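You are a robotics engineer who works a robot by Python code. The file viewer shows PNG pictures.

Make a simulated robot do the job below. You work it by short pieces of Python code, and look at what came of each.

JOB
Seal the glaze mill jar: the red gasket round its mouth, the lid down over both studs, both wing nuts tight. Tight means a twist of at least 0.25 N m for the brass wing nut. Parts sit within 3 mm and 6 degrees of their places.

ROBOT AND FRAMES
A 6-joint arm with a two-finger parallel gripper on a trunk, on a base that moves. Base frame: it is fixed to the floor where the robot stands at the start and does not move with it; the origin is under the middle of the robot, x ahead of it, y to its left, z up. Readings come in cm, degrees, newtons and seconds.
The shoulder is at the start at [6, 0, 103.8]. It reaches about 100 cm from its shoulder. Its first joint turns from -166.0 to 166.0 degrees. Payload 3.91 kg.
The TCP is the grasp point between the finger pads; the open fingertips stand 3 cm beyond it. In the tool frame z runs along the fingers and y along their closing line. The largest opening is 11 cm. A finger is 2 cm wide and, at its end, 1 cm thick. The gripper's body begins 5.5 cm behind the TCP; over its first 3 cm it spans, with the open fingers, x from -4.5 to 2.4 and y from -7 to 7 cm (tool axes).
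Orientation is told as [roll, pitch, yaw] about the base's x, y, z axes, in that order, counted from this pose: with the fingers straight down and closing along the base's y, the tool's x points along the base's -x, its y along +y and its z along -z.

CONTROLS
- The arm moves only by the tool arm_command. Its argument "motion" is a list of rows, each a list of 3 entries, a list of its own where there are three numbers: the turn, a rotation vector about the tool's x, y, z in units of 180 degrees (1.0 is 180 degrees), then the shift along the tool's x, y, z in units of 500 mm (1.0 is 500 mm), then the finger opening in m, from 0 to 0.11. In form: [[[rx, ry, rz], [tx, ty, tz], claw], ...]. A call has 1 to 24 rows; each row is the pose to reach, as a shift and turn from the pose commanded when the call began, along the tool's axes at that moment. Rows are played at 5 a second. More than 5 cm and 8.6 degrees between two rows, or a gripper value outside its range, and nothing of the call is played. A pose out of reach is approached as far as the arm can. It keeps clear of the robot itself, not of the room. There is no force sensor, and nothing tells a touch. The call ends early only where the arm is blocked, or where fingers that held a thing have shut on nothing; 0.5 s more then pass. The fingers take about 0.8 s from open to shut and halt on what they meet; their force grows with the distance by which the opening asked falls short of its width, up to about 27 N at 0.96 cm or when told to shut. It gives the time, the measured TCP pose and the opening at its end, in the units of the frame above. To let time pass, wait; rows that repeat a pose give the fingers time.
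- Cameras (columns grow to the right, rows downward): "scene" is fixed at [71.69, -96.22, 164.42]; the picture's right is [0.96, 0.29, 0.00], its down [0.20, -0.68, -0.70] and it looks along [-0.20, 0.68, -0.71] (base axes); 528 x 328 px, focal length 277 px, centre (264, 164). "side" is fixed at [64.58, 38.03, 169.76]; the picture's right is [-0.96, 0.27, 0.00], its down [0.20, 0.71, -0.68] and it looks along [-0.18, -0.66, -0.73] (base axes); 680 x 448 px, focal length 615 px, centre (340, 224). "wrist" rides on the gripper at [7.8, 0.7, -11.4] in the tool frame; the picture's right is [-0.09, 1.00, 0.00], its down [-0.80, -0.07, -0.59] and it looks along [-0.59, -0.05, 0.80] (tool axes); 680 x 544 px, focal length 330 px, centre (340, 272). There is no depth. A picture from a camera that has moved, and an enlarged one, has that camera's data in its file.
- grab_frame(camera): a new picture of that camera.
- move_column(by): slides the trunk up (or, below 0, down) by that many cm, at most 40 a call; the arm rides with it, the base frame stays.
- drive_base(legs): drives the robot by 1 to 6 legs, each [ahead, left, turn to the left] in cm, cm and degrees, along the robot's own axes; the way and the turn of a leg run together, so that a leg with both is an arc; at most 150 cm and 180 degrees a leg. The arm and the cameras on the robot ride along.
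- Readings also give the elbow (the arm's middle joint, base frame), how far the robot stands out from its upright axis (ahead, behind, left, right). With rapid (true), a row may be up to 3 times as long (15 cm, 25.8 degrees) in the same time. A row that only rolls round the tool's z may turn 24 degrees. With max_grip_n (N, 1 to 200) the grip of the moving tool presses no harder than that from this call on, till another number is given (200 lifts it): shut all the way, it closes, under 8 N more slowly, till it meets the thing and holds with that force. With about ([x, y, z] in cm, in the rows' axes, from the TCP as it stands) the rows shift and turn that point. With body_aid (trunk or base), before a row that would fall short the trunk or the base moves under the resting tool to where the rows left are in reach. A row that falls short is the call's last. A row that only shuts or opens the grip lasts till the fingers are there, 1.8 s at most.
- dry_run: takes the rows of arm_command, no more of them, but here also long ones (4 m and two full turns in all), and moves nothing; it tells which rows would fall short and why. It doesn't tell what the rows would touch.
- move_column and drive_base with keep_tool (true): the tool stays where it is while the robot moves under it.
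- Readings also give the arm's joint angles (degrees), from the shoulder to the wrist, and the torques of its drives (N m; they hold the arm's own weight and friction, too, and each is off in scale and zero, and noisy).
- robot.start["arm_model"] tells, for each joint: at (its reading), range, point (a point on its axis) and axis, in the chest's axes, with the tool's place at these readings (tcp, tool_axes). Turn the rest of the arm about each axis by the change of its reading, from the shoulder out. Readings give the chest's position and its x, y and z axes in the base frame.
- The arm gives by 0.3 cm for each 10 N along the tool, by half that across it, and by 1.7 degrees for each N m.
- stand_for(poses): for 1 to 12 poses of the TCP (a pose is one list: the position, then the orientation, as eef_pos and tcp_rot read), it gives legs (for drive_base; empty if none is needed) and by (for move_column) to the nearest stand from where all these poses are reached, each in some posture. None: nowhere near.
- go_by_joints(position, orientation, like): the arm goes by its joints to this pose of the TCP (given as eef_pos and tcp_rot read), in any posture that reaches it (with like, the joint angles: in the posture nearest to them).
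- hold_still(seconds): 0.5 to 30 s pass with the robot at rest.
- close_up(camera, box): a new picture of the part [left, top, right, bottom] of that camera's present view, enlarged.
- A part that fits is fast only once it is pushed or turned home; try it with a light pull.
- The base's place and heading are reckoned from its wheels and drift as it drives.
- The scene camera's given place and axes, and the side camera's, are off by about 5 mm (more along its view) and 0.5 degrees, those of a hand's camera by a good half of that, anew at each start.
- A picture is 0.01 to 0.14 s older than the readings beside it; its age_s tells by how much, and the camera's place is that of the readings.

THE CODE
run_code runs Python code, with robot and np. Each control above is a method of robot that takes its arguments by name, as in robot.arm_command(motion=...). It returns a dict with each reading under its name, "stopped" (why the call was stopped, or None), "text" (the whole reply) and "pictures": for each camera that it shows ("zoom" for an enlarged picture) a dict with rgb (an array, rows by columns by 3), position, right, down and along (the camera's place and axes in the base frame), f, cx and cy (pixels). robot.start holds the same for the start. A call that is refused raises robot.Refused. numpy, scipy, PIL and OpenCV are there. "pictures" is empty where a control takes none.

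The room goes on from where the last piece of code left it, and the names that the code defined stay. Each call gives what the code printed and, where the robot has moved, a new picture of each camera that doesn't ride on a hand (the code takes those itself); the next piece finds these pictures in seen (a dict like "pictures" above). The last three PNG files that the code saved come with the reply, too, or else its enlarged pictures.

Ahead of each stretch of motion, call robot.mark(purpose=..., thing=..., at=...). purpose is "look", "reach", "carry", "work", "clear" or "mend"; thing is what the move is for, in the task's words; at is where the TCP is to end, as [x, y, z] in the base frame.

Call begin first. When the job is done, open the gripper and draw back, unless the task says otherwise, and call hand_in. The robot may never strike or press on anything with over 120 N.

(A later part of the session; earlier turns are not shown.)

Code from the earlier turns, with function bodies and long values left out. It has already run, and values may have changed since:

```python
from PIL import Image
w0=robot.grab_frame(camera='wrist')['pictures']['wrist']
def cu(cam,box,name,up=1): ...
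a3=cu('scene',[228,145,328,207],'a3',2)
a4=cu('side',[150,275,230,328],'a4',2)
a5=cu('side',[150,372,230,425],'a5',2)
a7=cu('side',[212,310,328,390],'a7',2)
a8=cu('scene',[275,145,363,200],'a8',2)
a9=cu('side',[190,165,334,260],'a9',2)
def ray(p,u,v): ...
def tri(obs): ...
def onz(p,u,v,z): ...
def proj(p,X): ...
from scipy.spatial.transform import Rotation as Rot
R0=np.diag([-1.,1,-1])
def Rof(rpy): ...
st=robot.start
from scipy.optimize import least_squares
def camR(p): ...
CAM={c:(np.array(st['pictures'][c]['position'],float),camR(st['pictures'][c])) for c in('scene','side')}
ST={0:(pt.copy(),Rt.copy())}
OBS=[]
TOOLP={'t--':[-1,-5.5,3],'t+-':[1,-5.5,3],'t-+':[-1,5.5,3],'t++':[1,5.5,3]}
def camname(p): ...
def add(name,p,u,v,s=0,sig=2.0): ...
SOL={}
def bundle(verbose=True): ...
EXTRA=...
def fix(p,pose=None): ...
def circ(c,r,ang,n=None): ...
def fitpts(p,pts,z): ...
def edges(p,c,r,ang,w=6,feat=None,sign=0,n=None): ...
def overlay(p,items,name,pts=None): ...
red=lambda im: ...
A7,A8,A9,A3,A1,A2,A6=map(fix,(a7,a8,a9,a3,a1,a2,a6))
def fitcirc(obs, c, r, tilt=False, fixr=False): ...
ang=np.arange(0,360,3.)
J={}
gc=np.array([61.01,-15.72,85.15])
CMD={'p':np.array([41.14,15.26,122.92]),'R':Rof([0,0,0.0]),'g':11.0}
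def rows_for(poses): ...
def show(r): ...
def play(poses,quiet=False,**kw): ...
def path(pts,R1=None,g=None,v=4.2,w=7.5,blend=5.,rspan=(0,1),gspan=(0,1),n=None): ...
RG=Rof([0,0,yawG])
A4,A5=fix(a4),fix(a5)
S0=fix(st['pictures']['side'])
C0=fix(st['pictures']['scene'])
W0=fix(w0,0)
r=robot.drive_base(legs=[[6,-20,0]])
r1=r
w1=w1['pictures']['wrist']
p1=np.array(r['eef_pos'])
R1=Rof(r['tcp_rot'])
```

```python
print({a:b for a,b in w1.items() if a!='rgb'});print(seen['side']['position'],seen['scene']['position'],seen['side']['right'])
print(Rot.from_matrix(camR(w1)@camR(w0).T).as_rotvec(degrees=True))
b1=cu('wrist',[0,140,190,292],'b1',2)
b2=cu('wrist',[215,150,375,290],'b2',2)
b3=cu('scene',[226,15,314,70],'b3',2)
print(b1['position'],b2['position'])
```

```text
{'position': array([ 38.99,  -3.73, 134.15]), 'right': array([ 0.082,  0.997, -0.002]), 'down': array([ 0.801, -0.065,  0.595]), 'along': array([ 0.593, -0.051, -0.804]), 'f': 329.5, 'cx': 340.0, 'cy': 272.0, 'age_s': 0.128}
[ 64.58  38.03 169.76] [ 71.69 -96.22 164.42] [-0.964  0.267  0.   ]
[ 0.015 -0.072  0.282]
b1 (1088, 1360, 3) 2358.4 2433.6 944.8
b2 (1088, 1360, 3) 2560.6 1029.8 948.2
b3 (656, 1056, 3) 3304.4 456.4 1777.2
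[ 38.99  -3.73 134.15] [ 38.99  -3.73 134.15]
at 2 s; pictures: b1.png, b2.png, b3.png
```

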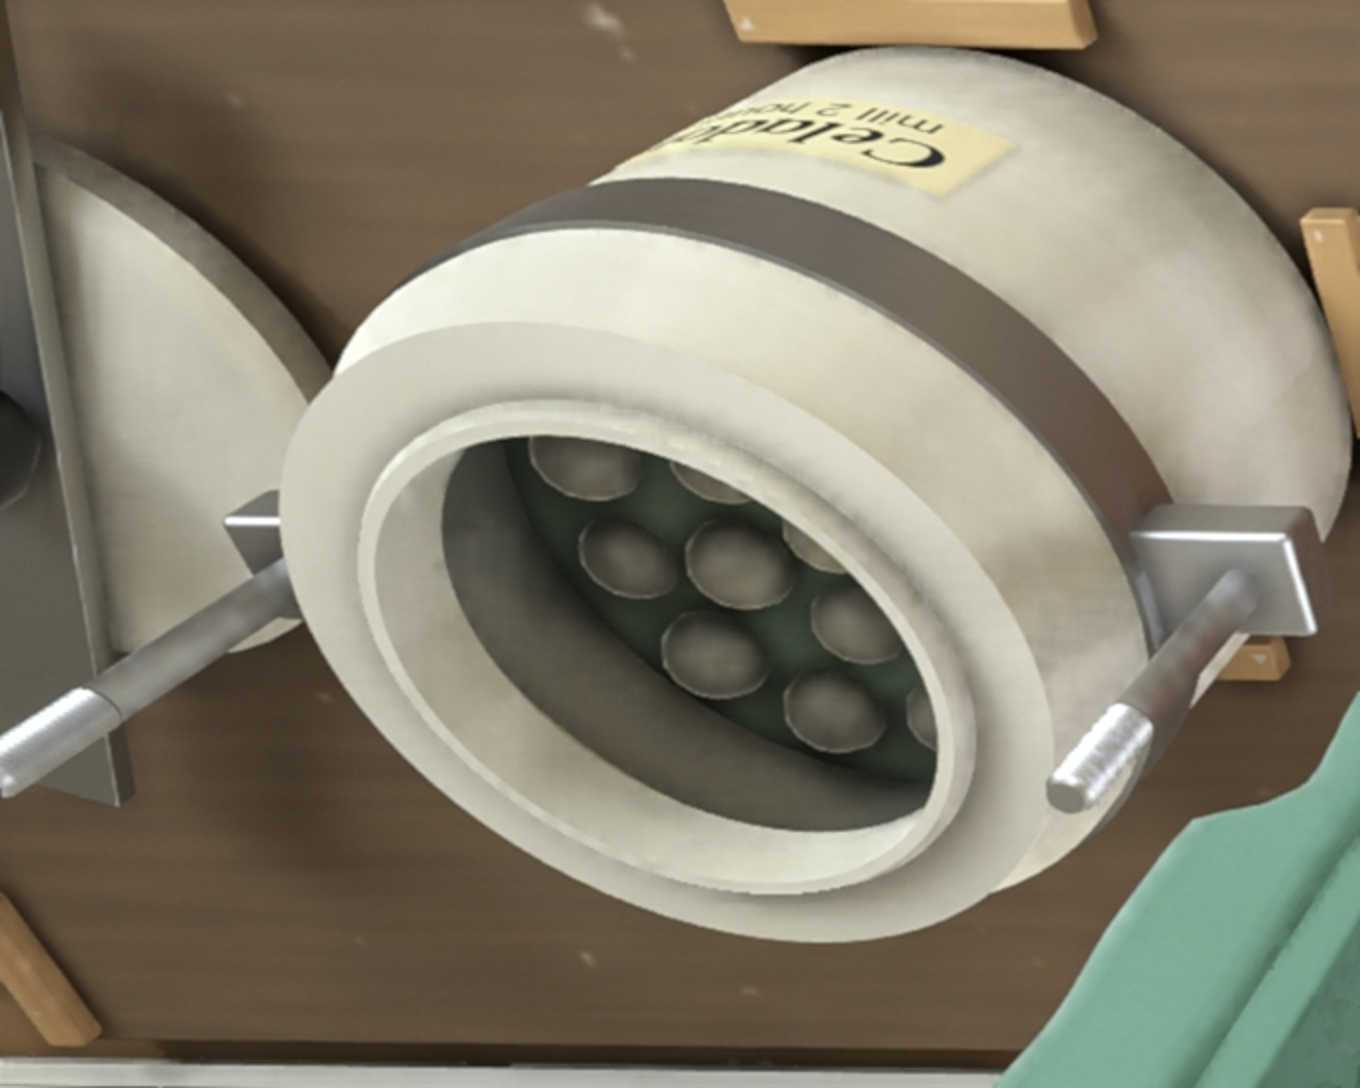

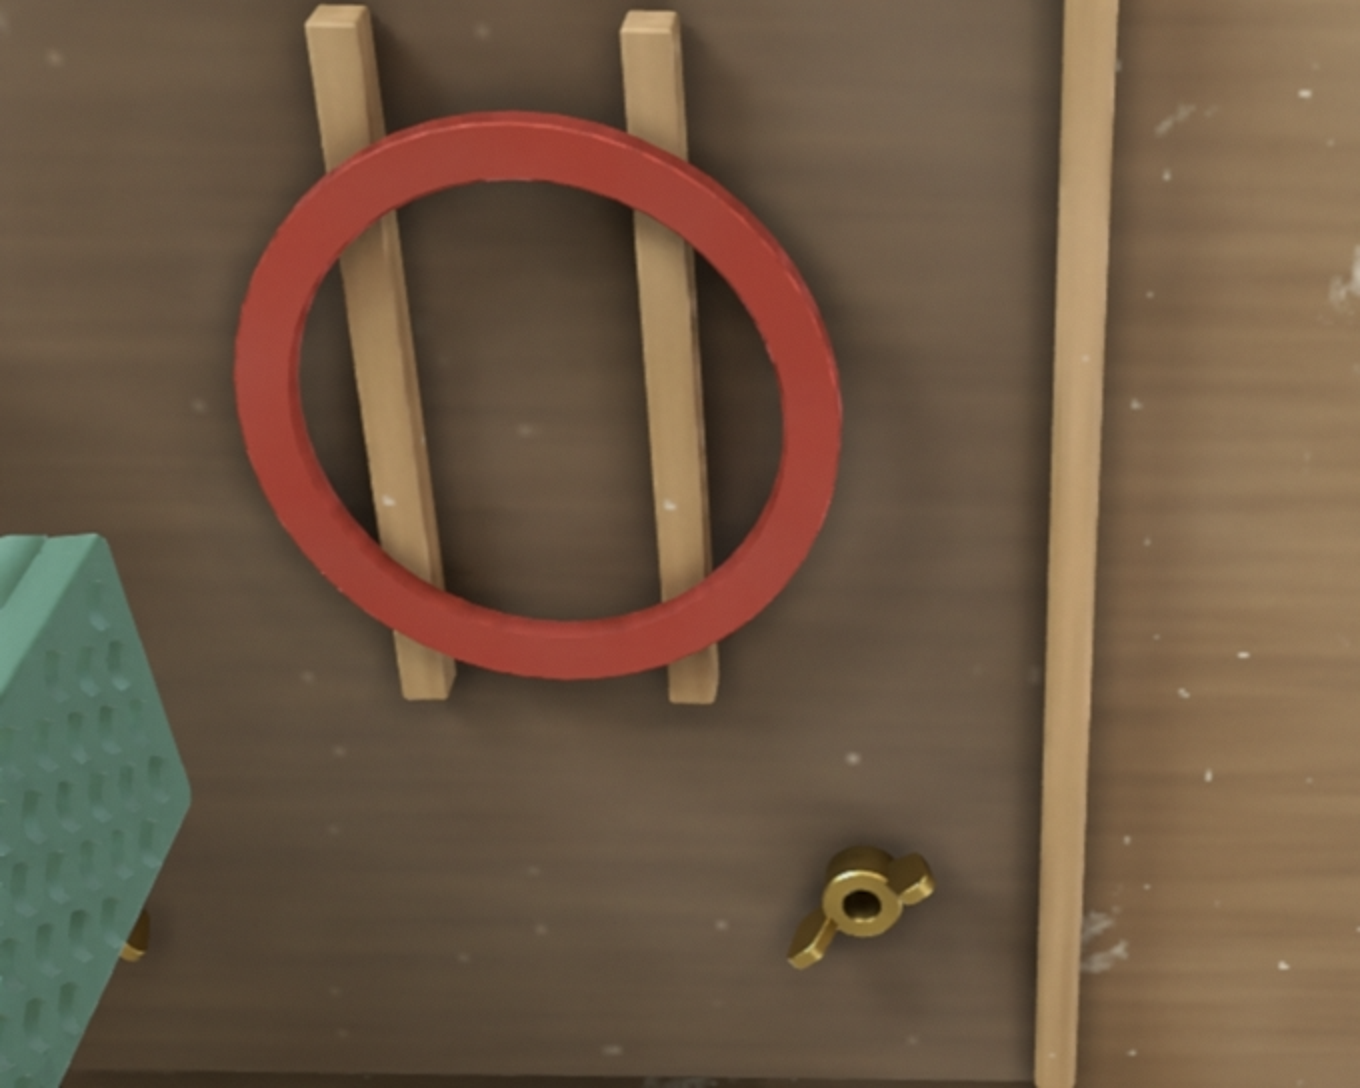

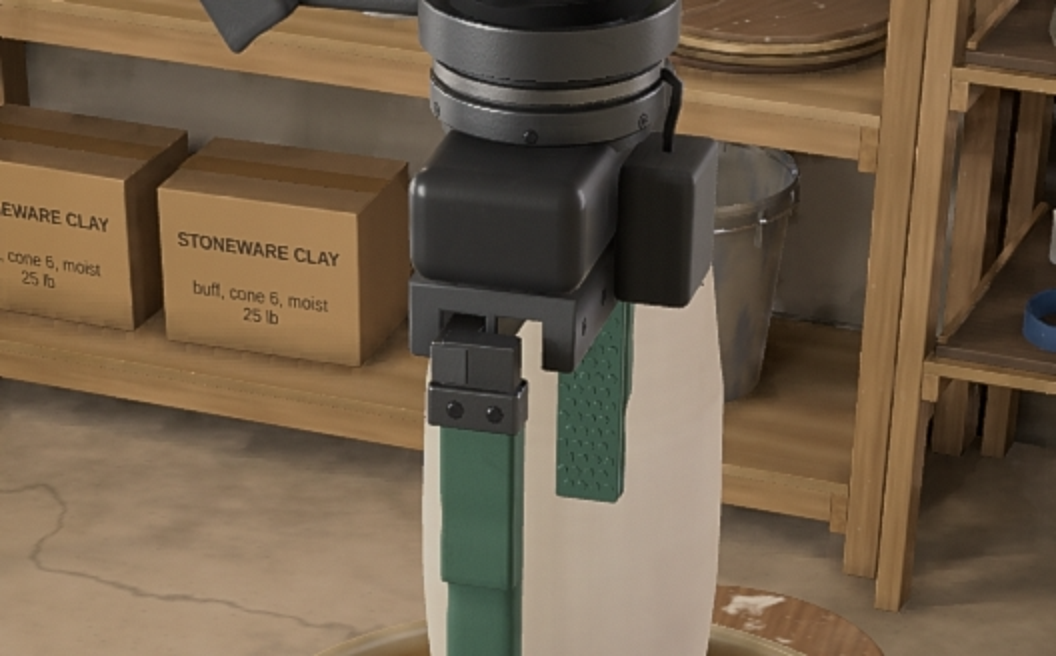

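```python
AM=st['arm_model']
def fk(r):
    q=np.array(r['joint angles'])-np.array(AM['at']);T=np.eye(4)
    for a,p,d in zip(AM['axis'],AM['point'],q):
        a=np.array(a)
        if np.linalg.norm(a)<.5: continue
        M=np.eye(4);M[:3,:3]=Rot.from_rotvec(a/np.linalg.norm(a)*np.radians(d)).as_matrix();M[:3,3]=p-M[:3,:3]@p;T=T@M
    C=np.array(r['chest axes']).T
    return np.array(r['chest position'])+C@(T@np.r_[AM['tcp'],1])[:3],C@T[:3,:3]@np.array(AM['tool_axes']).T
eul=lambda R:Rot.from_matrix(R@R0).as_euler('xyz',degrees=True)
CAM['wrist']=(np.array([7.9,.68,-11.2]),camR(w0)*0+Rof([0,0,0]).T@camR(w0))
def station(s,r,w):
    a=(np.array(r['eef_pos']),Rof(r['tcp_rot']));b=fk(r)
    Rw=camR(w)@CAM['wrist'][1].T;c=(w['position']-Rw@CAM['wrist'][0],Rw)
    for nm,k in zip(('read','fk','cam'),(a,b,c)): print(nm,k[0],eul(k[1]))
    ST[s]=((a[0]+b[0]+c[0])/3,Rot.from_matrix([a[1],b[1],c[1]]).mean().as_matrix())
station(0,st,w0);station(1,r1,w1)
import inspect
SSIG={0:[.3,.3,.06,.08,.08,.3]}
def bundle(verbose=True):
    names=sorted({o[5] for o in OBS if o[5] not in TOOLP}); sts=sorted(ST)
    ni={n:i for i,n in enumerate(names)}; si={s:i for i,s in enumerate(sts)}
    n0=18+3; n1=n0+6*len(sts)
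    ssig=np.concatenate([SSIG.get(s,[.06]*3+[.08]*3) for s in sts])
    def unpack(x):
        C={}
        for i,c in enumerate(('scene','side','wrist')):
            C[c]=(CAM[c][0]+x[6*i:6*i+3],CAM[c][1]@Rot.from_rotvec(np.radians(x[6*i+3:6*i+6])).as_matrix())
        S={s:(ST[s][0]+x[n0+6*i:n0+6*i+3],Rot.from_rotvec(np.radians(x[n0+6*i+3:n0+6*i+6])).as_matrix()@ST[s][1]) for s,i in si.items()}
        return C,S,{n:x[n1+3*i:n1+3*i+3] for n,i in ni.items()}
    def pose(C,S,c,s):
        if c!='wrist': return C[c]
        return S[s][0]+S[s][1]@C[c][0],S[s][1]@C[c][1]
    def res(x):
        C,S,X=unpack(x);r=[]
        for c,s,xn,yn,sg,n in OBS:
            o,Rc=pose(C,S,c,s)
            if n in TOOLP:
                t=np.array(TOOLP[n],float); t=t+np.sign(t)*x[18:21]
                W=S[s][0]+S[s][1]@t
            else: W=X[n]
            q=Rc.T@(W-o); r+=[(q[0]/q[2]-xn)/sg,(q[1]/q[2]-yn)/sg]
        r+=list(x[:12]/0.55)+list(x[12:18]/0.3)+list(x[18:21]/np.array([.05,.1,.1]))
        r+=list(x[n0:n1]/ssig)
        for e in EXTRA: r+=list(np.atleast_1d(e(X)))
        return np.array(r)
    x=np.zeros(n1+3*len(names));C,S,_=unpack(x)
    for n,i in ni.items():
        A=np.zeros((3,3));b=np.zeros(3)
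        for c,s,xn,yn,sg,m in OBS:
            if m==n:
                o,Rc=pose(C,S,c,s);d=Rc@np.array([xn,yn,1]);d/=np.linalg.norm(d);M=np.eye(3)-np.outer(d,d);A+=M;b+=M@o
        x[n1+3*i:n1+3*i+3]=np.linalg.lstsq(A,b,rcond=None)[0]
    sol=least_squares(res,x);sol=least_squares(res,sol.x,loss='soft_l1',f_scale=2.0)
    C,S,X=unpack(sol.x);SOL.update(C=C,S=S,X=X,x=sol.x)
    sd=np.sqrt(np.diag(np.linalg.pinv(sol.jac.T@sol.jac)))
    if verbose:
        print('cost',sol.cost,len(OBS));print(sol.x[:18].reshape(3,6),sol.x[18:21])
        print(sol.x[n0:n1].reshape(-1,6))
        for n,i in ni.items(): print(n,X[n],sd[n1+3*i:n1+3*i+3])
        r=res(sol.x)
        for i,o in enumerate(OBS):
            if np.hypot(*r[2*i:2*i+2])>2: print('res',o[0],o[1],o[5],r[2*i:2*i+2])
add('studA',b1,1066,795,1);add('nut2',b2,862,906,1);add('spot1',b2,670,505,1);add('spot2',b2,388,501,1);add('tab1',b2,853,758,1);add('tab2',b2,722,925,1)
add('t--',b2,192,798,1,3);add('t+-',b2,102,533,1,3);add('t++',b3,556,495,1);add('t-+',b3,619,503,1)
bundle()
def regeom():
    global gc
    a,b=fix(a9),fix(a3)
    c0=(SOL['X']['studA']+SOL['X']['studB'])/2
    for nm,dz,r in(('lipin',-3.82,4.53),('shoulder',-4.32,6.286)):
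        c=c0+[0,0,dz]
        for it in range(2):
            x,e=fitcirc([(a,edges(a,c,r,ang,w=5)),(b,edges(b,c,r,ang,w=3))],c,r);c,r=x[:3],x[3]
        print(nm,x,e);J[nm]=x
    x,e=fitcirc([(fix(a7),np.array([(227,490),(700,70),(1101,420),(620,829),(400,170),(1000,184)])),(fix(a8),np.array([(68,190),(240,76),(431,205),(260,331),(370,115)]))],gc,6.17)
    gc=x[:3];print('gasket',x,e)
regeom()
```

```text
read [ 41.15  15.31 122.93] [0.  0.  0.1]
fk [ 41.121  15.181 122.912] [-0.006  0.     0.006]
cam [ 41.12  15.3  122.82] [0. 0. 0.]
read [ 46.9   -4.39 122.92] [-0.2  0.   0.2]
fk [ 46.783  -4.527 123.008] [-0.052 -0.014  0.281]
cam [ 46.907  -4.368 122.96 ] [ 0.015 -0.072  0.282]
cost 6.636988173621653 50
[[-0.161  0.115  0.463 -0.131  0.008  0.369]
 [-0.442 -0.099 -0.123  0.327  0.117  0.081]
 [-0.147  0.025  0.057 -0.068  0.234  0.155]] [-0.019  0.066  0.004]
[[-0.106  0.131  0.018  0.015 -0.033 -0.046]
 [ 0.011 -0.005 -0.021 -0.004  0.03   0.008]]
c1 [ 46.201 -54.716  86.023] [0.185 0.248 0.24 ]
c2 [ 47.477 -52.262  85.992] [0.18  0.239 0.236]
c3 [ 64.372 -64.539  86.002] [0.214 0.288 0.252]
hole1 [ 48.237 -54.226  86.047] [0.185 0.245 0.24 ]
hole2 [ 63.659 -62.584  86.045] [0.209 0.281 0.241]
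knob [ 55.962 -58.372  89.018] [0.189 0.261 0.231]
nut1 [ 72.078 -29.103  84.498] [0.179 0.178 0.224]
nut2 [ 74.114 -10.607  84.497] [0.175 0.136 0.223]
spot1 [ 63.332 -13.433  84.47 ] [0.149 0.132 0.218]
spot2 [ 62.736 -19.395  84.474] [0.152 0.141 0.218]
studA [ 58.342 -27.928 101.379] [0.122 0.14  0.166]
studB [ 56.549 -45.429 101.377] [0.149 0.21  0.168]
tab1 [ 70.763 -10.468  83.286] [0.167 0.139 0.227]
tab2 [ 75.261 -14.278  83.282] [0.18  0.148 0.231]
lipin [ 57.441 -36.661  97.555   4.528  -0.      0.   ] 0.0064671445961428375
shoulder [ 57.437 -36.665  97.056   6.286   0.      0.   ] 0.009134496894597
gasket [ 60.854 -15.639  85.146   6.176   0.      0.   ] 0.0049087138902708105
at 2 s; pictures: none, as the robot has not moved
```

```python
CMD.update(p=np.array([46.87,-4.42,122.94]),R=Rof([0,0,0.28]),g=11.0)
gp=gc+5.6*RG[:,1];gp[2]=87.6
robot.mark(purpose='reach',thing='red gasket',at=[float(a) for a in gp])
ps=path([gp+[0,0,15],gp+[0,0,3.5]],RG,3.2,gspan=(0,.8));print(len(ps))
r2=play(ps)
w2=robot.grab_frame(camera='wrist')['pictures']['wrist'];Image.fromarray(w2['rgb']).save('w2.png')
station(2,r2,w2)
print(r2['text'])
```

```text
12
t 4.9 pos [55.49, -14.33, 91.09] rot [0.0, 0.0, 74.8] gap 3.23 stopped None
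  cmd [ 55.445 -14.189  91.1  ] [ 0.  0. 75.] q [-15.7, 37.3, 0.0, 99.0, 0.0, 43.7, -59.0] tq [-0.13, -18.45, 0.34, -5.95, -0.6, 0.04, 0.02]
read [ 55.49 -14.33  91.09] [ 0.   0.  74.8]
fk [ 55.483 -14.366  91.052] [ 0.047  0.01  74.985]
cam [ 55.391 -14.224  91.251] [ 0.17  -0.097 74.873]
t: 4.9
eef_pos: [55.49, -14.33, 91.09]
tcp_rot: [0.0, 0.0, 74.8]
finger_gap: 3.23
joint angles: [-15.7, 37.3, 0.0, 99.0, 0.0, 43.7, -59.0]
joint torques: [-0.13, -18.45, 0.34, -5.95, -0.6, 0.04, 0.02]
elbow: [33.15, -13.9, 140.9]
joints allow a turn about the tool's z of: [230.0, -110.0]
trunk travel left (down, up): [-45.3, 8.7]
robot x, y, heading: [6.22, -20.26, 0.2]
stands out: [55.7, 28.0, 28.0, 28.0]
chest position: [6.06, -20.03, 103.82]
chest axes: [[1.0, 0.0048, -0.0011], [-0.0048, 1.0, -0.0003], [0.0011, 0.0003, 1.0]]
at 5 s; pictures: scene, side, w2.png
```

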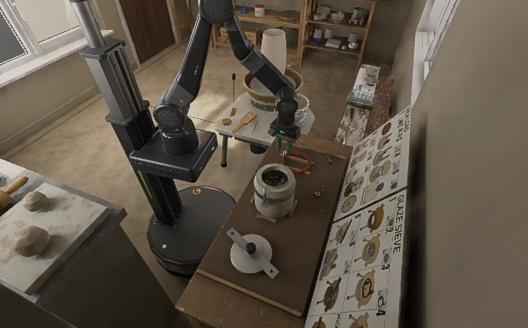

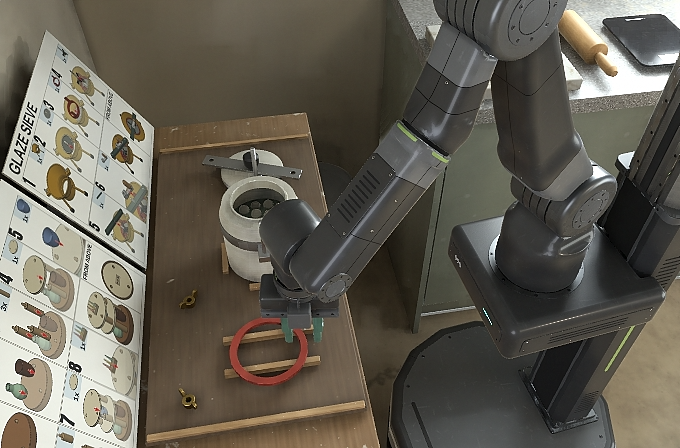

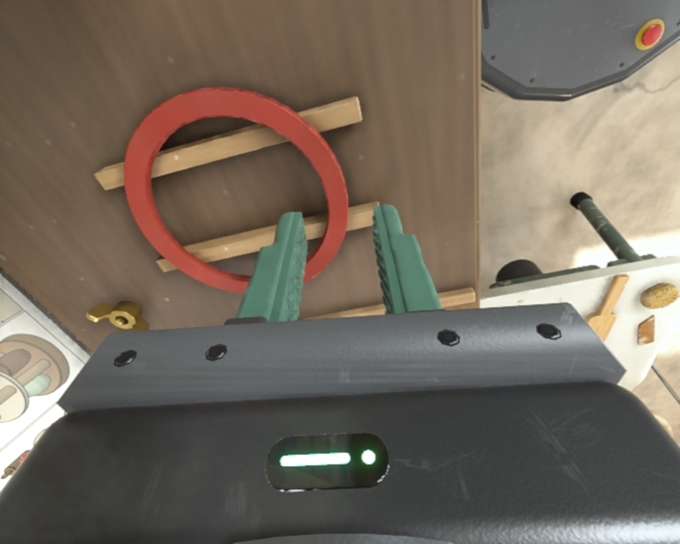

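```python
c1=cu('wrist',[80,85,420,357],'c1',2)
c2=cu('side',[240,305,340,371],'c2',2)
c3=cu('scene',[258,132,324,173],'c3',2)
```

```text
c1 (1088, 1360, 3) 1318.0 1040.0 748.0
c2 (896, 1360, 3) 8355.0 1358.8 -1099.6
c3 (656, 1056, 3) 4432.8 96.0 512.0
at 5 s; pictures: c1.png, c2.png, c3.png
```

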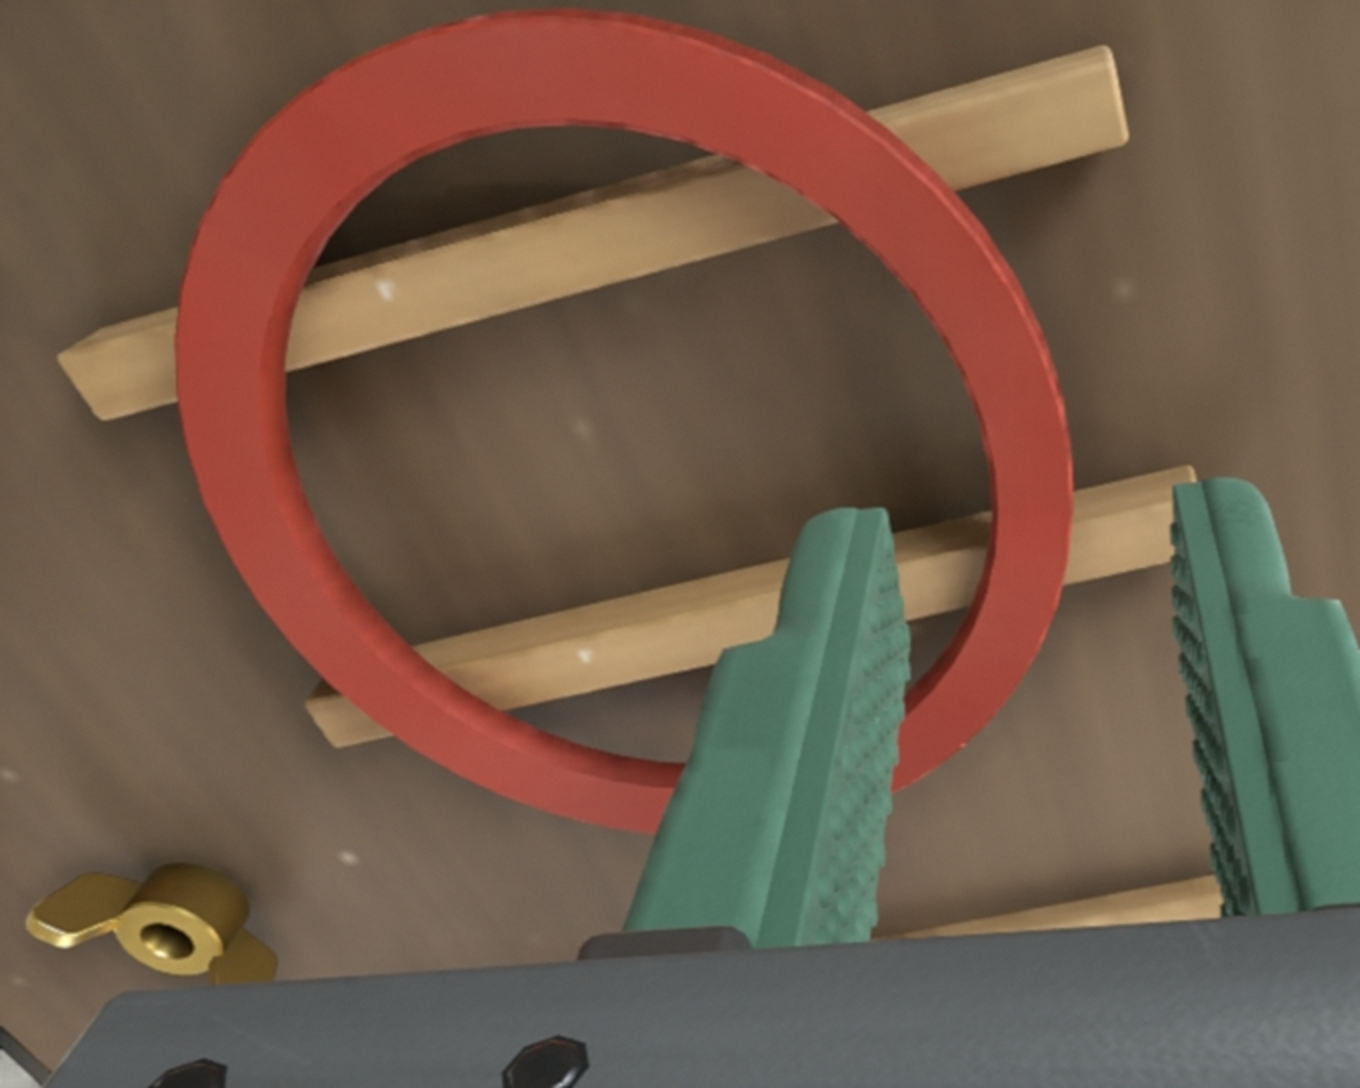

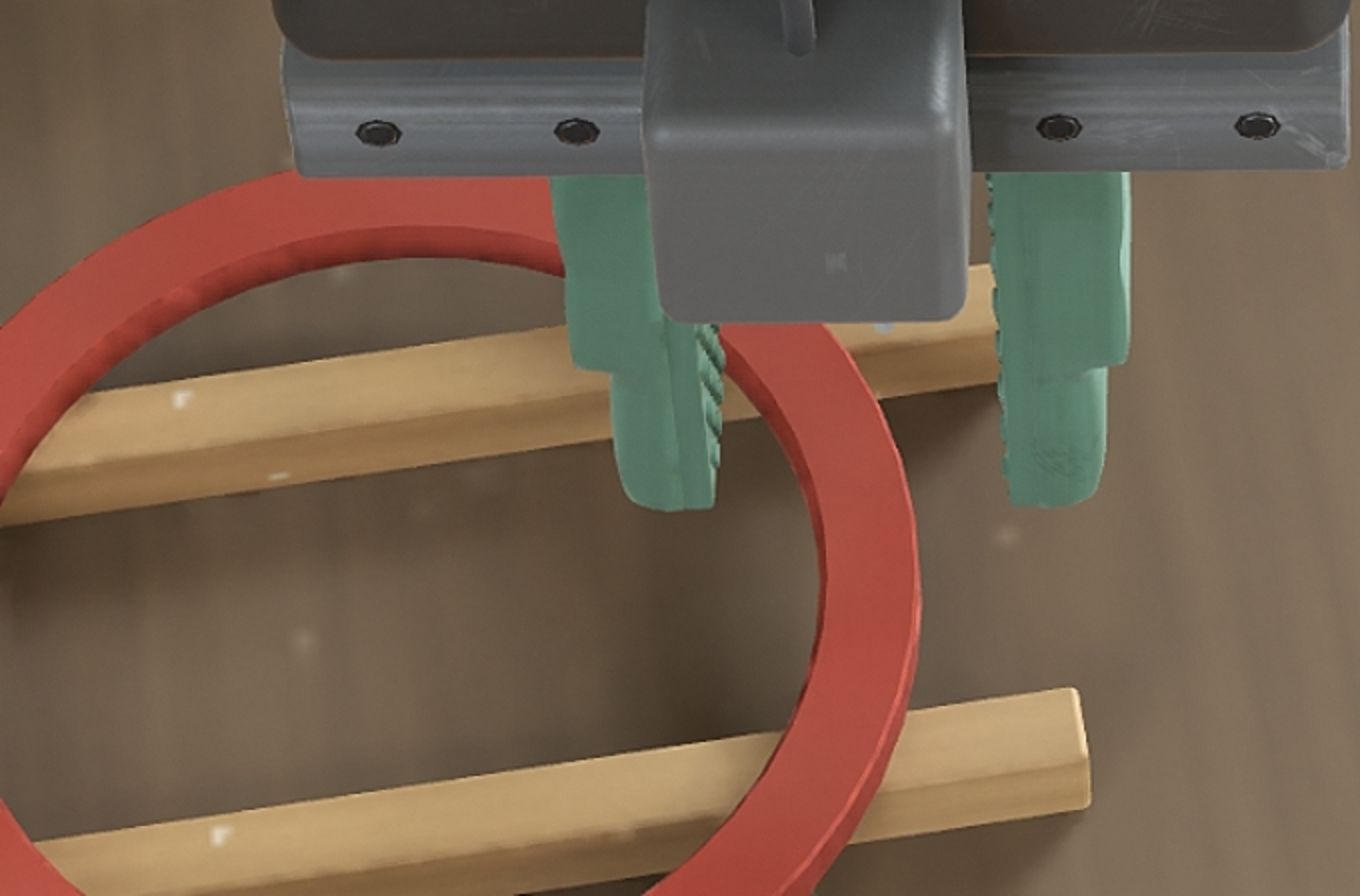

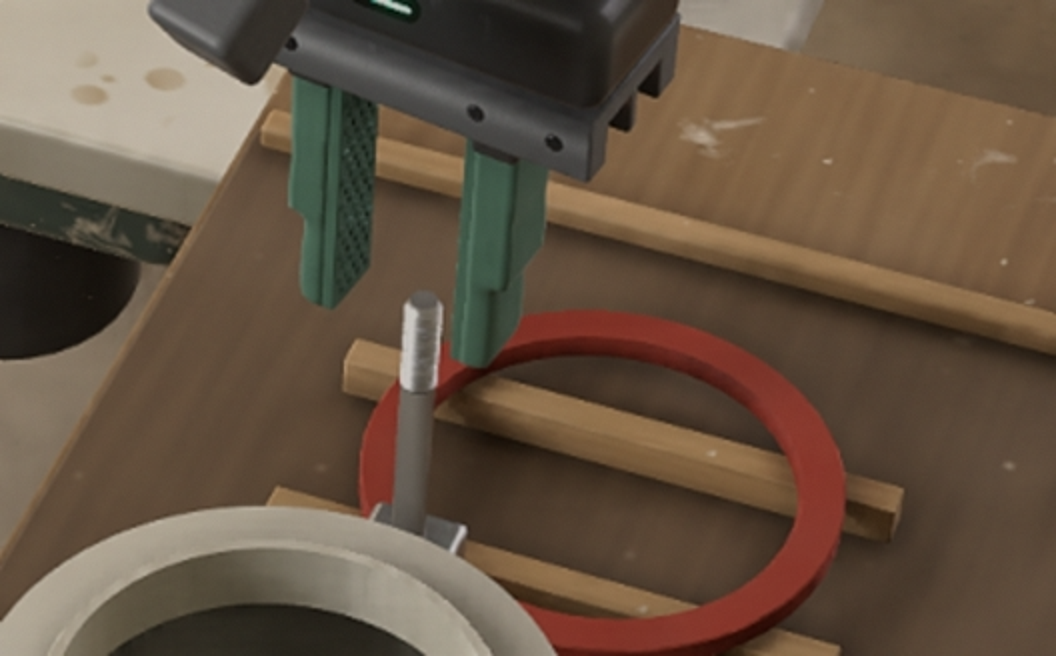

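```python
def tips(tag,gap):
    for a,sx in(('-',-1),('+',1)):
        for b,sy in(('-',-1),('+',1)): TOOLP[tag+a+b]=[sx,sy*gap/2,3]
tips('u',3.23)
add('u+-',c1,886,507,2);add('u++',c1,1173,485,2)
add('u--',c2,714,508,2,3);add('u-+',c2,1011,505,2,3)
add('u+-',c3,451,359,2);add('u++',c3,334,309,2);add('u-+',c3,370,266,2)
add('spot1',c1,585,656,2);add('spot2',c1,385,289,2);add('tab1',c1,348,857,2);add('nut2',c1,167,941,2);add('tab2',c1,8,775,2)
add('tab3',c1,1123,289,2);add('tab3',a7,1173,386);add('tab3',b2,482,31,1)
add('tab4',c1,582,427,2);add('tab4',a7,594,473);add('tab4',b2,525,431,1)
bundle();regeom()
print(SOL['S'][2][0],eul(SOL['S'][2][1]),CMD['p'])
```

```text
cost 8.800850888020165 68
[[-0.098 -0.058  0.564 -0.146  0.035  0.297]
 [-0.468 -0.044  0.024  0.259  0.059  0.112]
 [-0.121  0.006  0.06  -0.144  0.292  0.164]] [-0.019  0.074  0.011]
[[-0.109  0.171  0.011  0.009 -0.036 -0.053]
 [ 0.022 -0.001 -0.027  0.001  0.029  0.001]
 [-0.011 -0.005  0.009  0.006  0.006  0.011]]
c1 [ 46.279 -54.79   85.89 ] [0.113 0.119 0.146]
c2 [ 47.557 -52.33   85.864] [0.108 0.115 0.144]
c3 [ 64.494 -64.626  85.888] [0.131 0.135 0.156]
hole1 [ 48.32  -54.293  85.926] [0.112 0.116 0.145]
hole2 [ 63.778 -62.67   85.925] [0.127 0.133 0.145]
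knob [ 56.058 -58.449  88.905] [0.117 0.124 0.144]
nut1 [ 72.207 -29.114  84.421] [0.081 0.086 0.126]
nut2 [ 74.245 -10.59   84.419] [0.073 0.07  0.126]
spot1 [ 63.441 -13.41   84.406] [0.064 0.061 0.123]
spot2 [ 62.844 -19.384  84.4  ] [0.065 0.062 0.123]
studA [ 58.418 -27.951 101.317] [0.064 0.069 0.116]
studB [ 56.627 -45.478 101.314] [0.092 0.106 0.117]
tab1 [ 70.886 -10.449  83.2  ] [0.07  0.068 0.127]
tab2 [ 75.392 -14.256  83.216] [0.076 0.073 0.128]
tab3 [ 53.619 -15.603  83.206] [0.059 0.059 0.127]
tab4 [ 62.016 -16.45   83.191] [0.064 0.062 0.127]
lipin [ 57.521 -36.696  97.485   4.535  -0.      0.   ] 0.005537880110427995
shoulder [ 57.52  -36.699  96.985   6.297   0.      0.   ] 0.008076132936156277
gasket [ 60.954 -15.628  85.061   6.187   0.      0.   ] 0.0061843024759871135
[ 55.443 -14.311  91.14 ] [ 0.079 -0.033 74.897] [ 55.445 -14.189  91.1  ]
at 5 s; pictures: none, as the robot has not moved
```

```python
CMD['p']=CMD['p']+[0,-.1,.03]
gp=gc+5.6*RG[:,1];gp[2]=87.55
ps=path([gp],g=2.6,v=1.2)
ps+=[(gp,RG,2.6),(gp,RG,0.)]
r3=play(ps,max_grip_n=22)
d1=cu('wrist',[60,65,420,353],'d1',2)
d2=cu('side',[222,305,340,390],'d2',2)
d3=cu('scene',[258,136,324,177],'d3',2)
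```

```text
t 7.4 pos [55.45, -14.07, 87.61] rot [-0.1, 0.2, 74.8] gap 1.05 stopped None
  cmd [ 55.545 -14.179  87.55 ] [ 0.  0. 75.] q [-15.9, 41.5, 0.0, 99.9, -0.3, 38.4, -58.5] tq [-1.07, -17.85, 0.34, -4.32, -0.22, 0.0, 0.06]
d1 (1088, 1360, 3) 1244.8 1057.8 782.0
d2 (896, 1360, 3) 6487.4 1302.0 -853.8
d3 (656, 1056, 3) 4432.8 96.0 448.0
at 7 s; pictures: scene, side, d1.png, d2.png, d3.png
```

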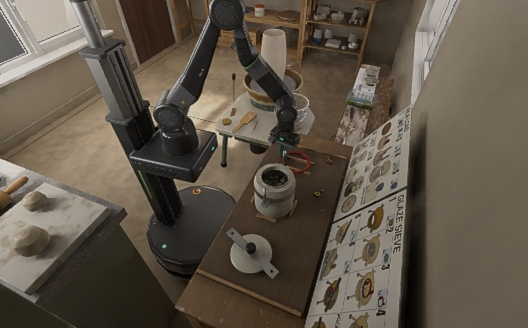

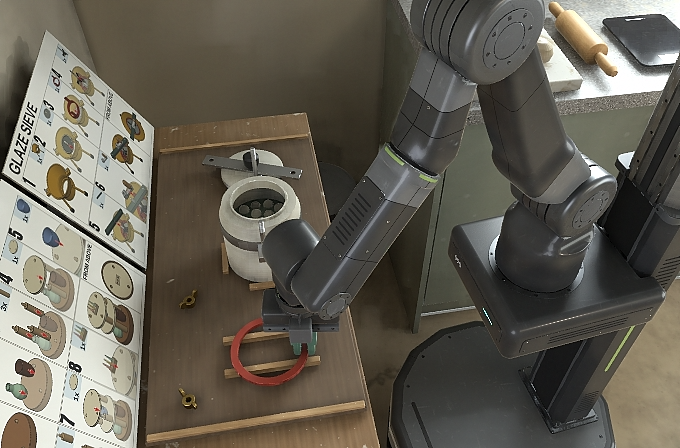

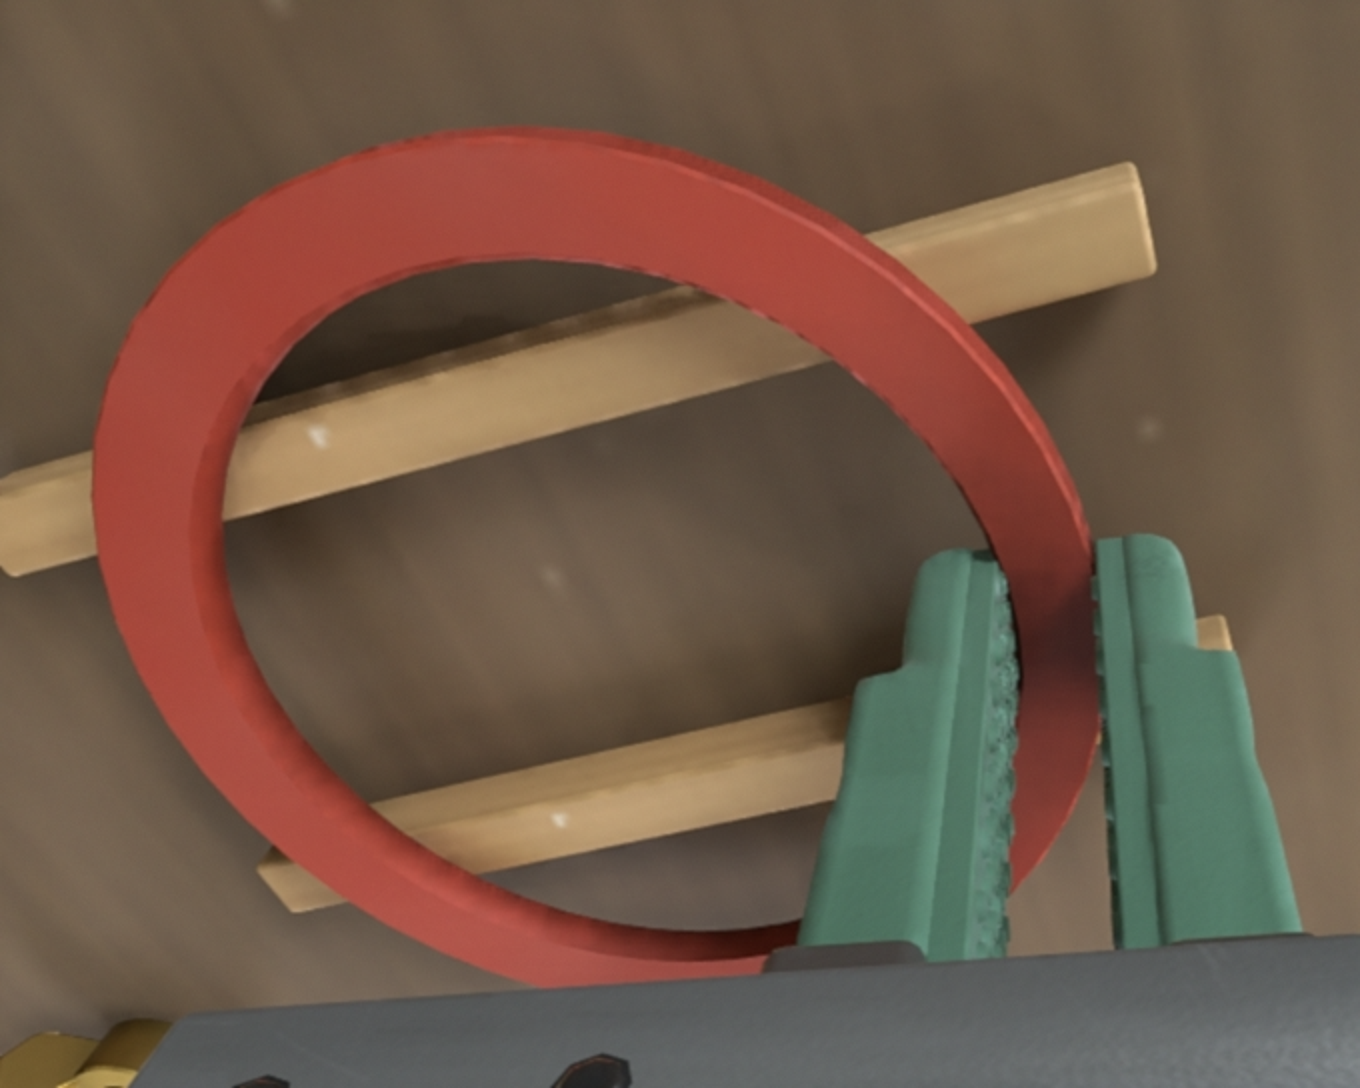

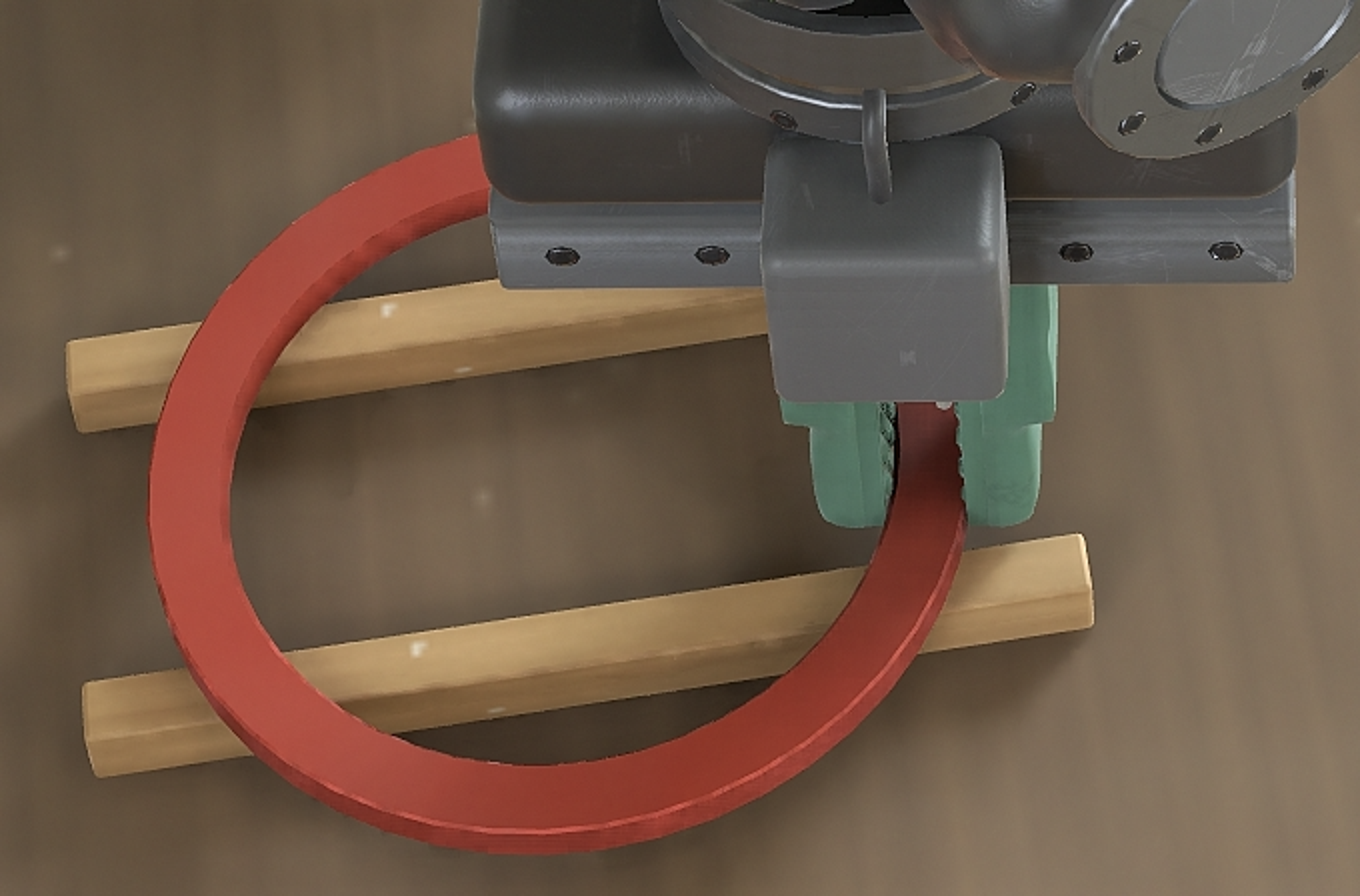

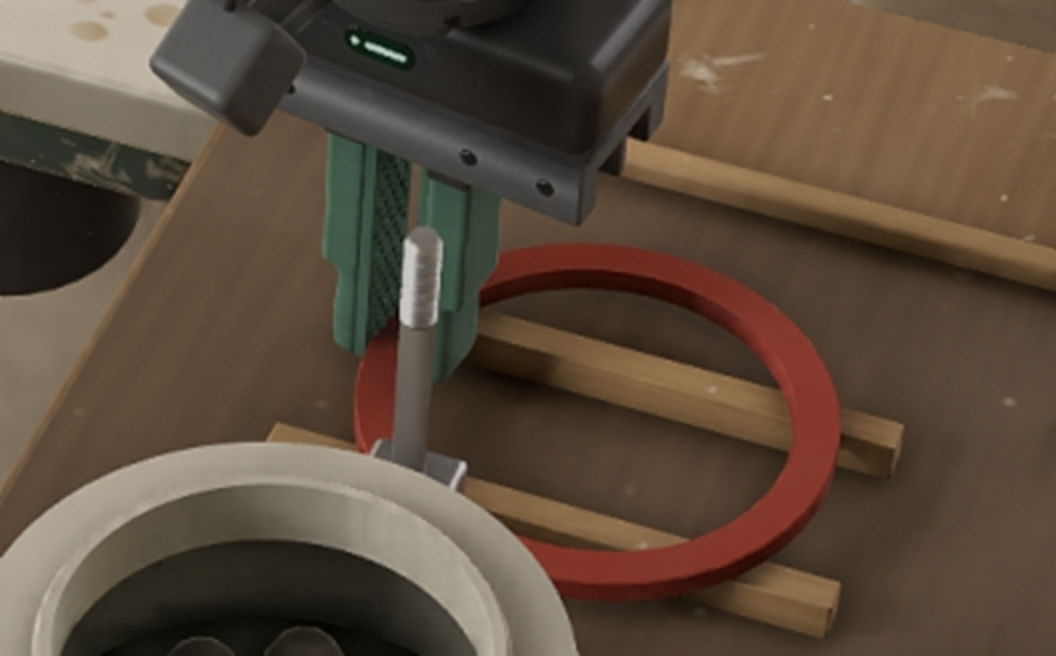

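```python
station(3,r3,d1)
add('spot1',d1,559,820,3);add('spot2',d1,318,435,3);add('tab3',d1,1150,428,3);add('tab4',d1,552,575,3)
tips('v',1.05);add('v++',d1,1097,540,3)
jc=J['lipin'][:3].copy()
tp=jc+5.6*RG[:,1];tp[2]=100.6
robot.mark(purpose='carry',thing='red gasket',at=[float(a) for a in tp])
r4=play(path([gp+[0,0,9]],v=3))
e1=cu('wrist',[60,65,420,353],'e1',2)
```

```text
read [ 55.45 -14.07  87.61] [-0.1  0.2 74.8]
fk [ 55.541 -14.284  87.599] [-0.225  0.059 74.914]
cam [ 55.396 -13.899  87.585] [-0.012 -0.104 74.944]
t 8.9 pos [55.27, -14.13, 96.47] rot [0.0, 0.2, 74.9] gap 1.05 stopped None
  cmd [ 55.545 -14.179  96.55 ] [ 0.  0. 75.] q [-16.0, 31.2, 0.0, 96.9, -0.1, 51.8, -58.6] tq [0.0, -17.26, 0.45, -6.87, -0.65, 0.07, -0.05]
e1 (1088, 1360, 3) 1244.8 1057.8 782.0
at 9 s; pictures: scene, side, e1.png
```

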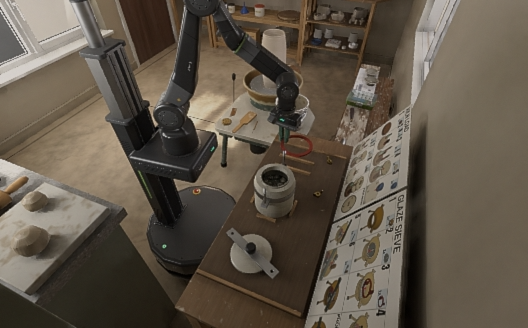

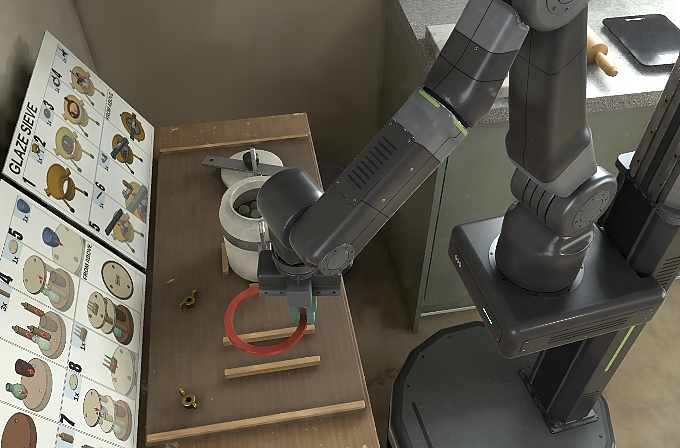

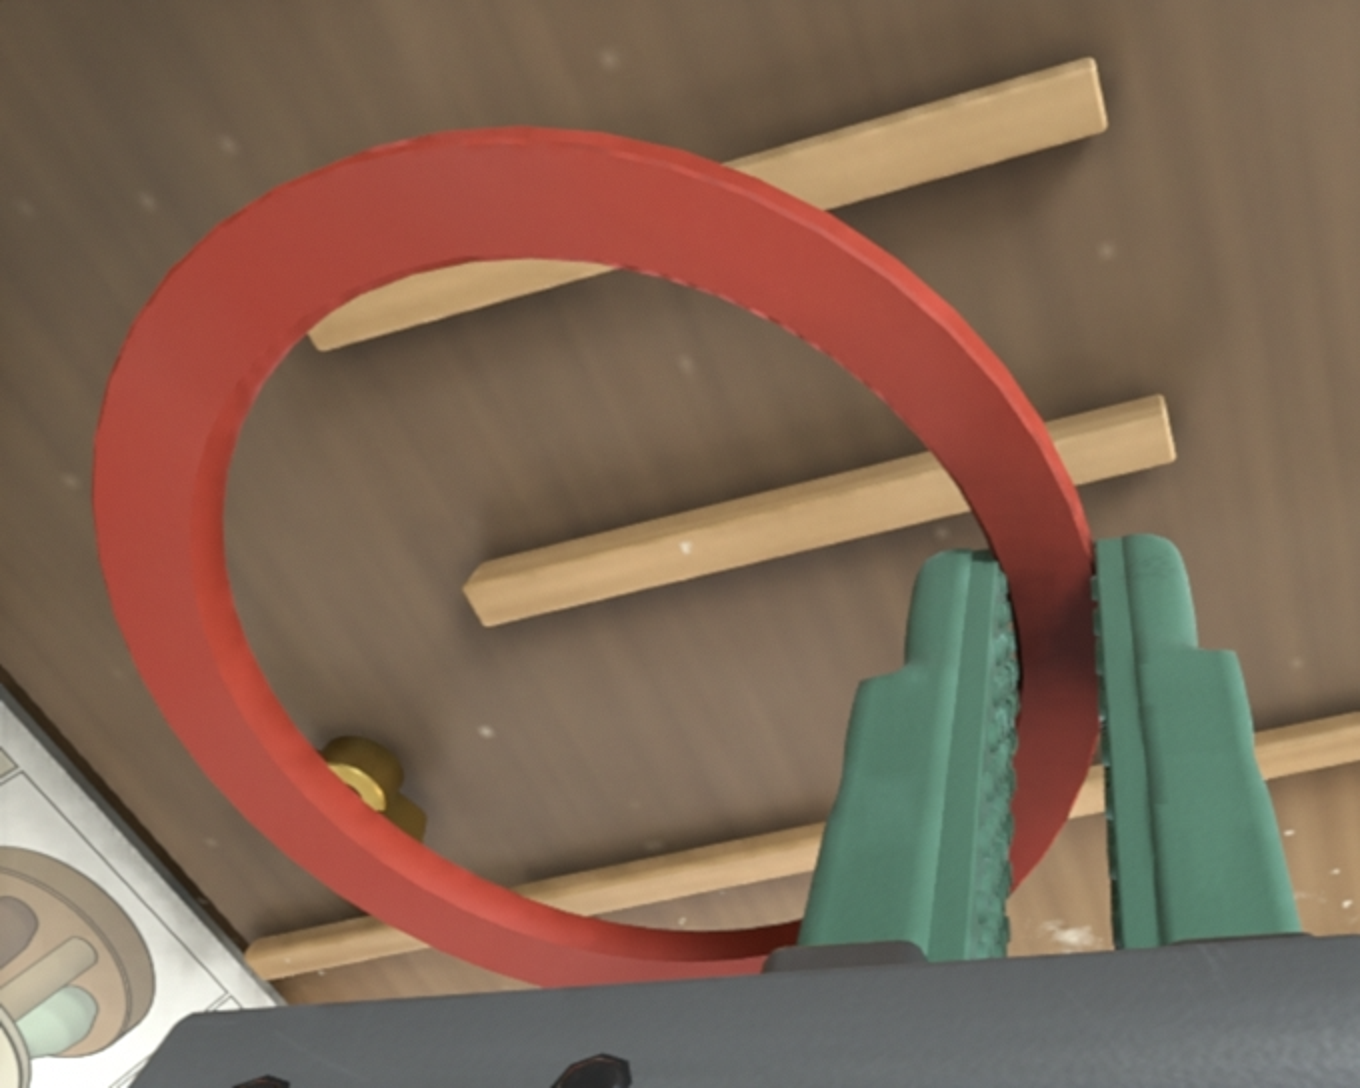

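```python
station(4,r4,e1)
add('spot1',e1,685,547,4);add('tab1',e1,486,731,4);add('tab3',e1,1107,249,4);add('tab4',e1,686,364,4)
bundle();regeom()
I=(np.zeros(3),np.eye(3))
E1=fix(e1,I)
for z in(2.4,2.5,2.6): print(z,fitpts(E1,[(93,490),(1100,640),(540,987),(1020,885),(330,880),(170,730)],z))
jc=J['lipin'][:3].copy()
tp=jc+5.56*RG[:,1];tp[2]=100.6
ps=path([[gp[0],gp[1],108],[tp[0],tp[1],108],tp+[0,0,1.2]],blend=3,v=3.2)
for p,_,_ in ps: print(p)
r5=play(ps)
f1=cu('wrist',[60,25,470,353],'f1',2)
f2=cu('side',[205,155,325,240],'f2',2)
f3=cu('scene',[240,150,312,195],'f3',2)
```

```text
read [ 55.27 -14.13  96.47] [ 0.   0.2 74.9]
fk [ 55.406 -14.182  96.535] [-0.085  0.025 74.946]
cam [ 55.236 -14.074  96.601] [ 0.175  0.12  74.891]
cost 11.868743688296222 77
[[-0.118 -0.043  0.557 -0.147  0.06   0.254]
 [-0.491 -0.052  0.068  0.227  0.036  0.118]
 [-0.101 -0.008  0.06  -0.199  0.336  0.173]] [-0.017  0.079  0.012]
[[-0.115  0.169  0.013  0.008 -0.033 -0.054]
 [ 0.021 -0.    -0.026 -0.001  0.038  0.002]
 [ 0.014  0.014  0.02   0.009 -0.008  0.016]
 [ 0.008 -0.09  -0.009 -0.009 -0.    -0.009]
 [-0.033  0.059 -0.004  0.022  0.013  0.003]]
c1 [ 46.315 -54.768  85.884] [0.102 0.105 0.14 ]
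c2 [ 47.593 -52.308  85.859] [0.097 0.101 0.137]
c3 [ 64.532 -64.597  85.889] [0.119 0.118 0.148]
hole1 [ 48.357 -54.269  85.924] [0.1   0.101 0.137]
hole2 [ 63.815 -62.642  85.924] [0.116 0.115 0.138]
knob [ 56.093 -58.425  88.904] [0.106 0.108 0.138]
nut1 [ 72.239 -29.084  84.44 ] [0.065 0.072 0.117]
nut2 [ 74.274 -10.564  84.44 ] [0.057 0.058 0.117]
spot1 [ 63.476 -13.39   84.424] [0.046 0.047 0.112]
spot2 [ 62.873 -19.358  84.415] [0.048 0.047 0.114]
studA [ 58.439 -27.94  101.32 ] [0.055 0.059 0.112]
studB [ 56.653 -45.461 101.317] [0.083 0.095 0.113]
tab1 [ 70.915 -10.424  83.217] [0.054 0.054 0.116]
tab2 [ 75.423 -14.229  83.235] [0.059 0.06  0.119]
tab3 [ 53.646 -15.585  83.21 ] [0.039 0.045 0.116]
tab4 [ 62.046 -16.424  83.205] [0.046 0.046 0.116]
lipin [ 57.547 -36.678  97.49    4.535  -0.      0.   ] 0.005533461070405199
shoulder [ 57.546 -36.68   96.99    6.296   0.      0.   ] 0.007361072974377603
gasket [ 60.984 -15.606  85.074   6.187   0.      0.   ] 0.006166704201049811
2.4 (array([-0.054, -5.507]), np.float64(6.103), np.float64(0.052))
2.5 (array([-0.112, -5.553]), np.float64(6.148), np.float64(0.053))
2.6 (array([-0.17 , -5.598]), np.float64(6.193), np.float64(0.053))
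[ 55.545 -14.179  97.57 ]
[ 55.545 -14.179  99.609]
[ 55.545 -14.179 102.669]
[ 55.536 -14.231 105.725]
[ 55.24  -16.084 107.879]
[ 54.758 -19.096 108.   ]
[ 54.275 -22.117 108.   ]
[ 53.792 -25.138 108.   ]
[ 53.309 -28.158 108.   ]
[ 52.826 -31.179 108.   ]
[ 52.355 -34.121 107.547]
[ 52.176 -35.239 104.859]
[ 52.176 -35.239 102.82 ]
[ 52.176 -35.239 101.8  ]
t 12.0 pos [52.26, -35.17, 101.69] rot [0.0, 0.1, 74.9] gap 1.05 stopped None
  cmd [ 52.176 -35.239 101.8  ] [ 0.  0. 75.] q [12.3, 25.5, 0.0, 95.0, -0.1, 59.5, -86.9] tq [0.05, -15.95, 0.16, -8.11, -0.74, -0.07, -0.05]
f1 (1088, 1360, 3) 1093.0 928.8 819.4
f2 (896, 1360, 3) 6487.4 1470.6 727.4
f3 (656, 1056, 3) 4038.8 353.0 204.0
at 12 s; pictures: scene, side, f1.png, f2.png, f3.png
```

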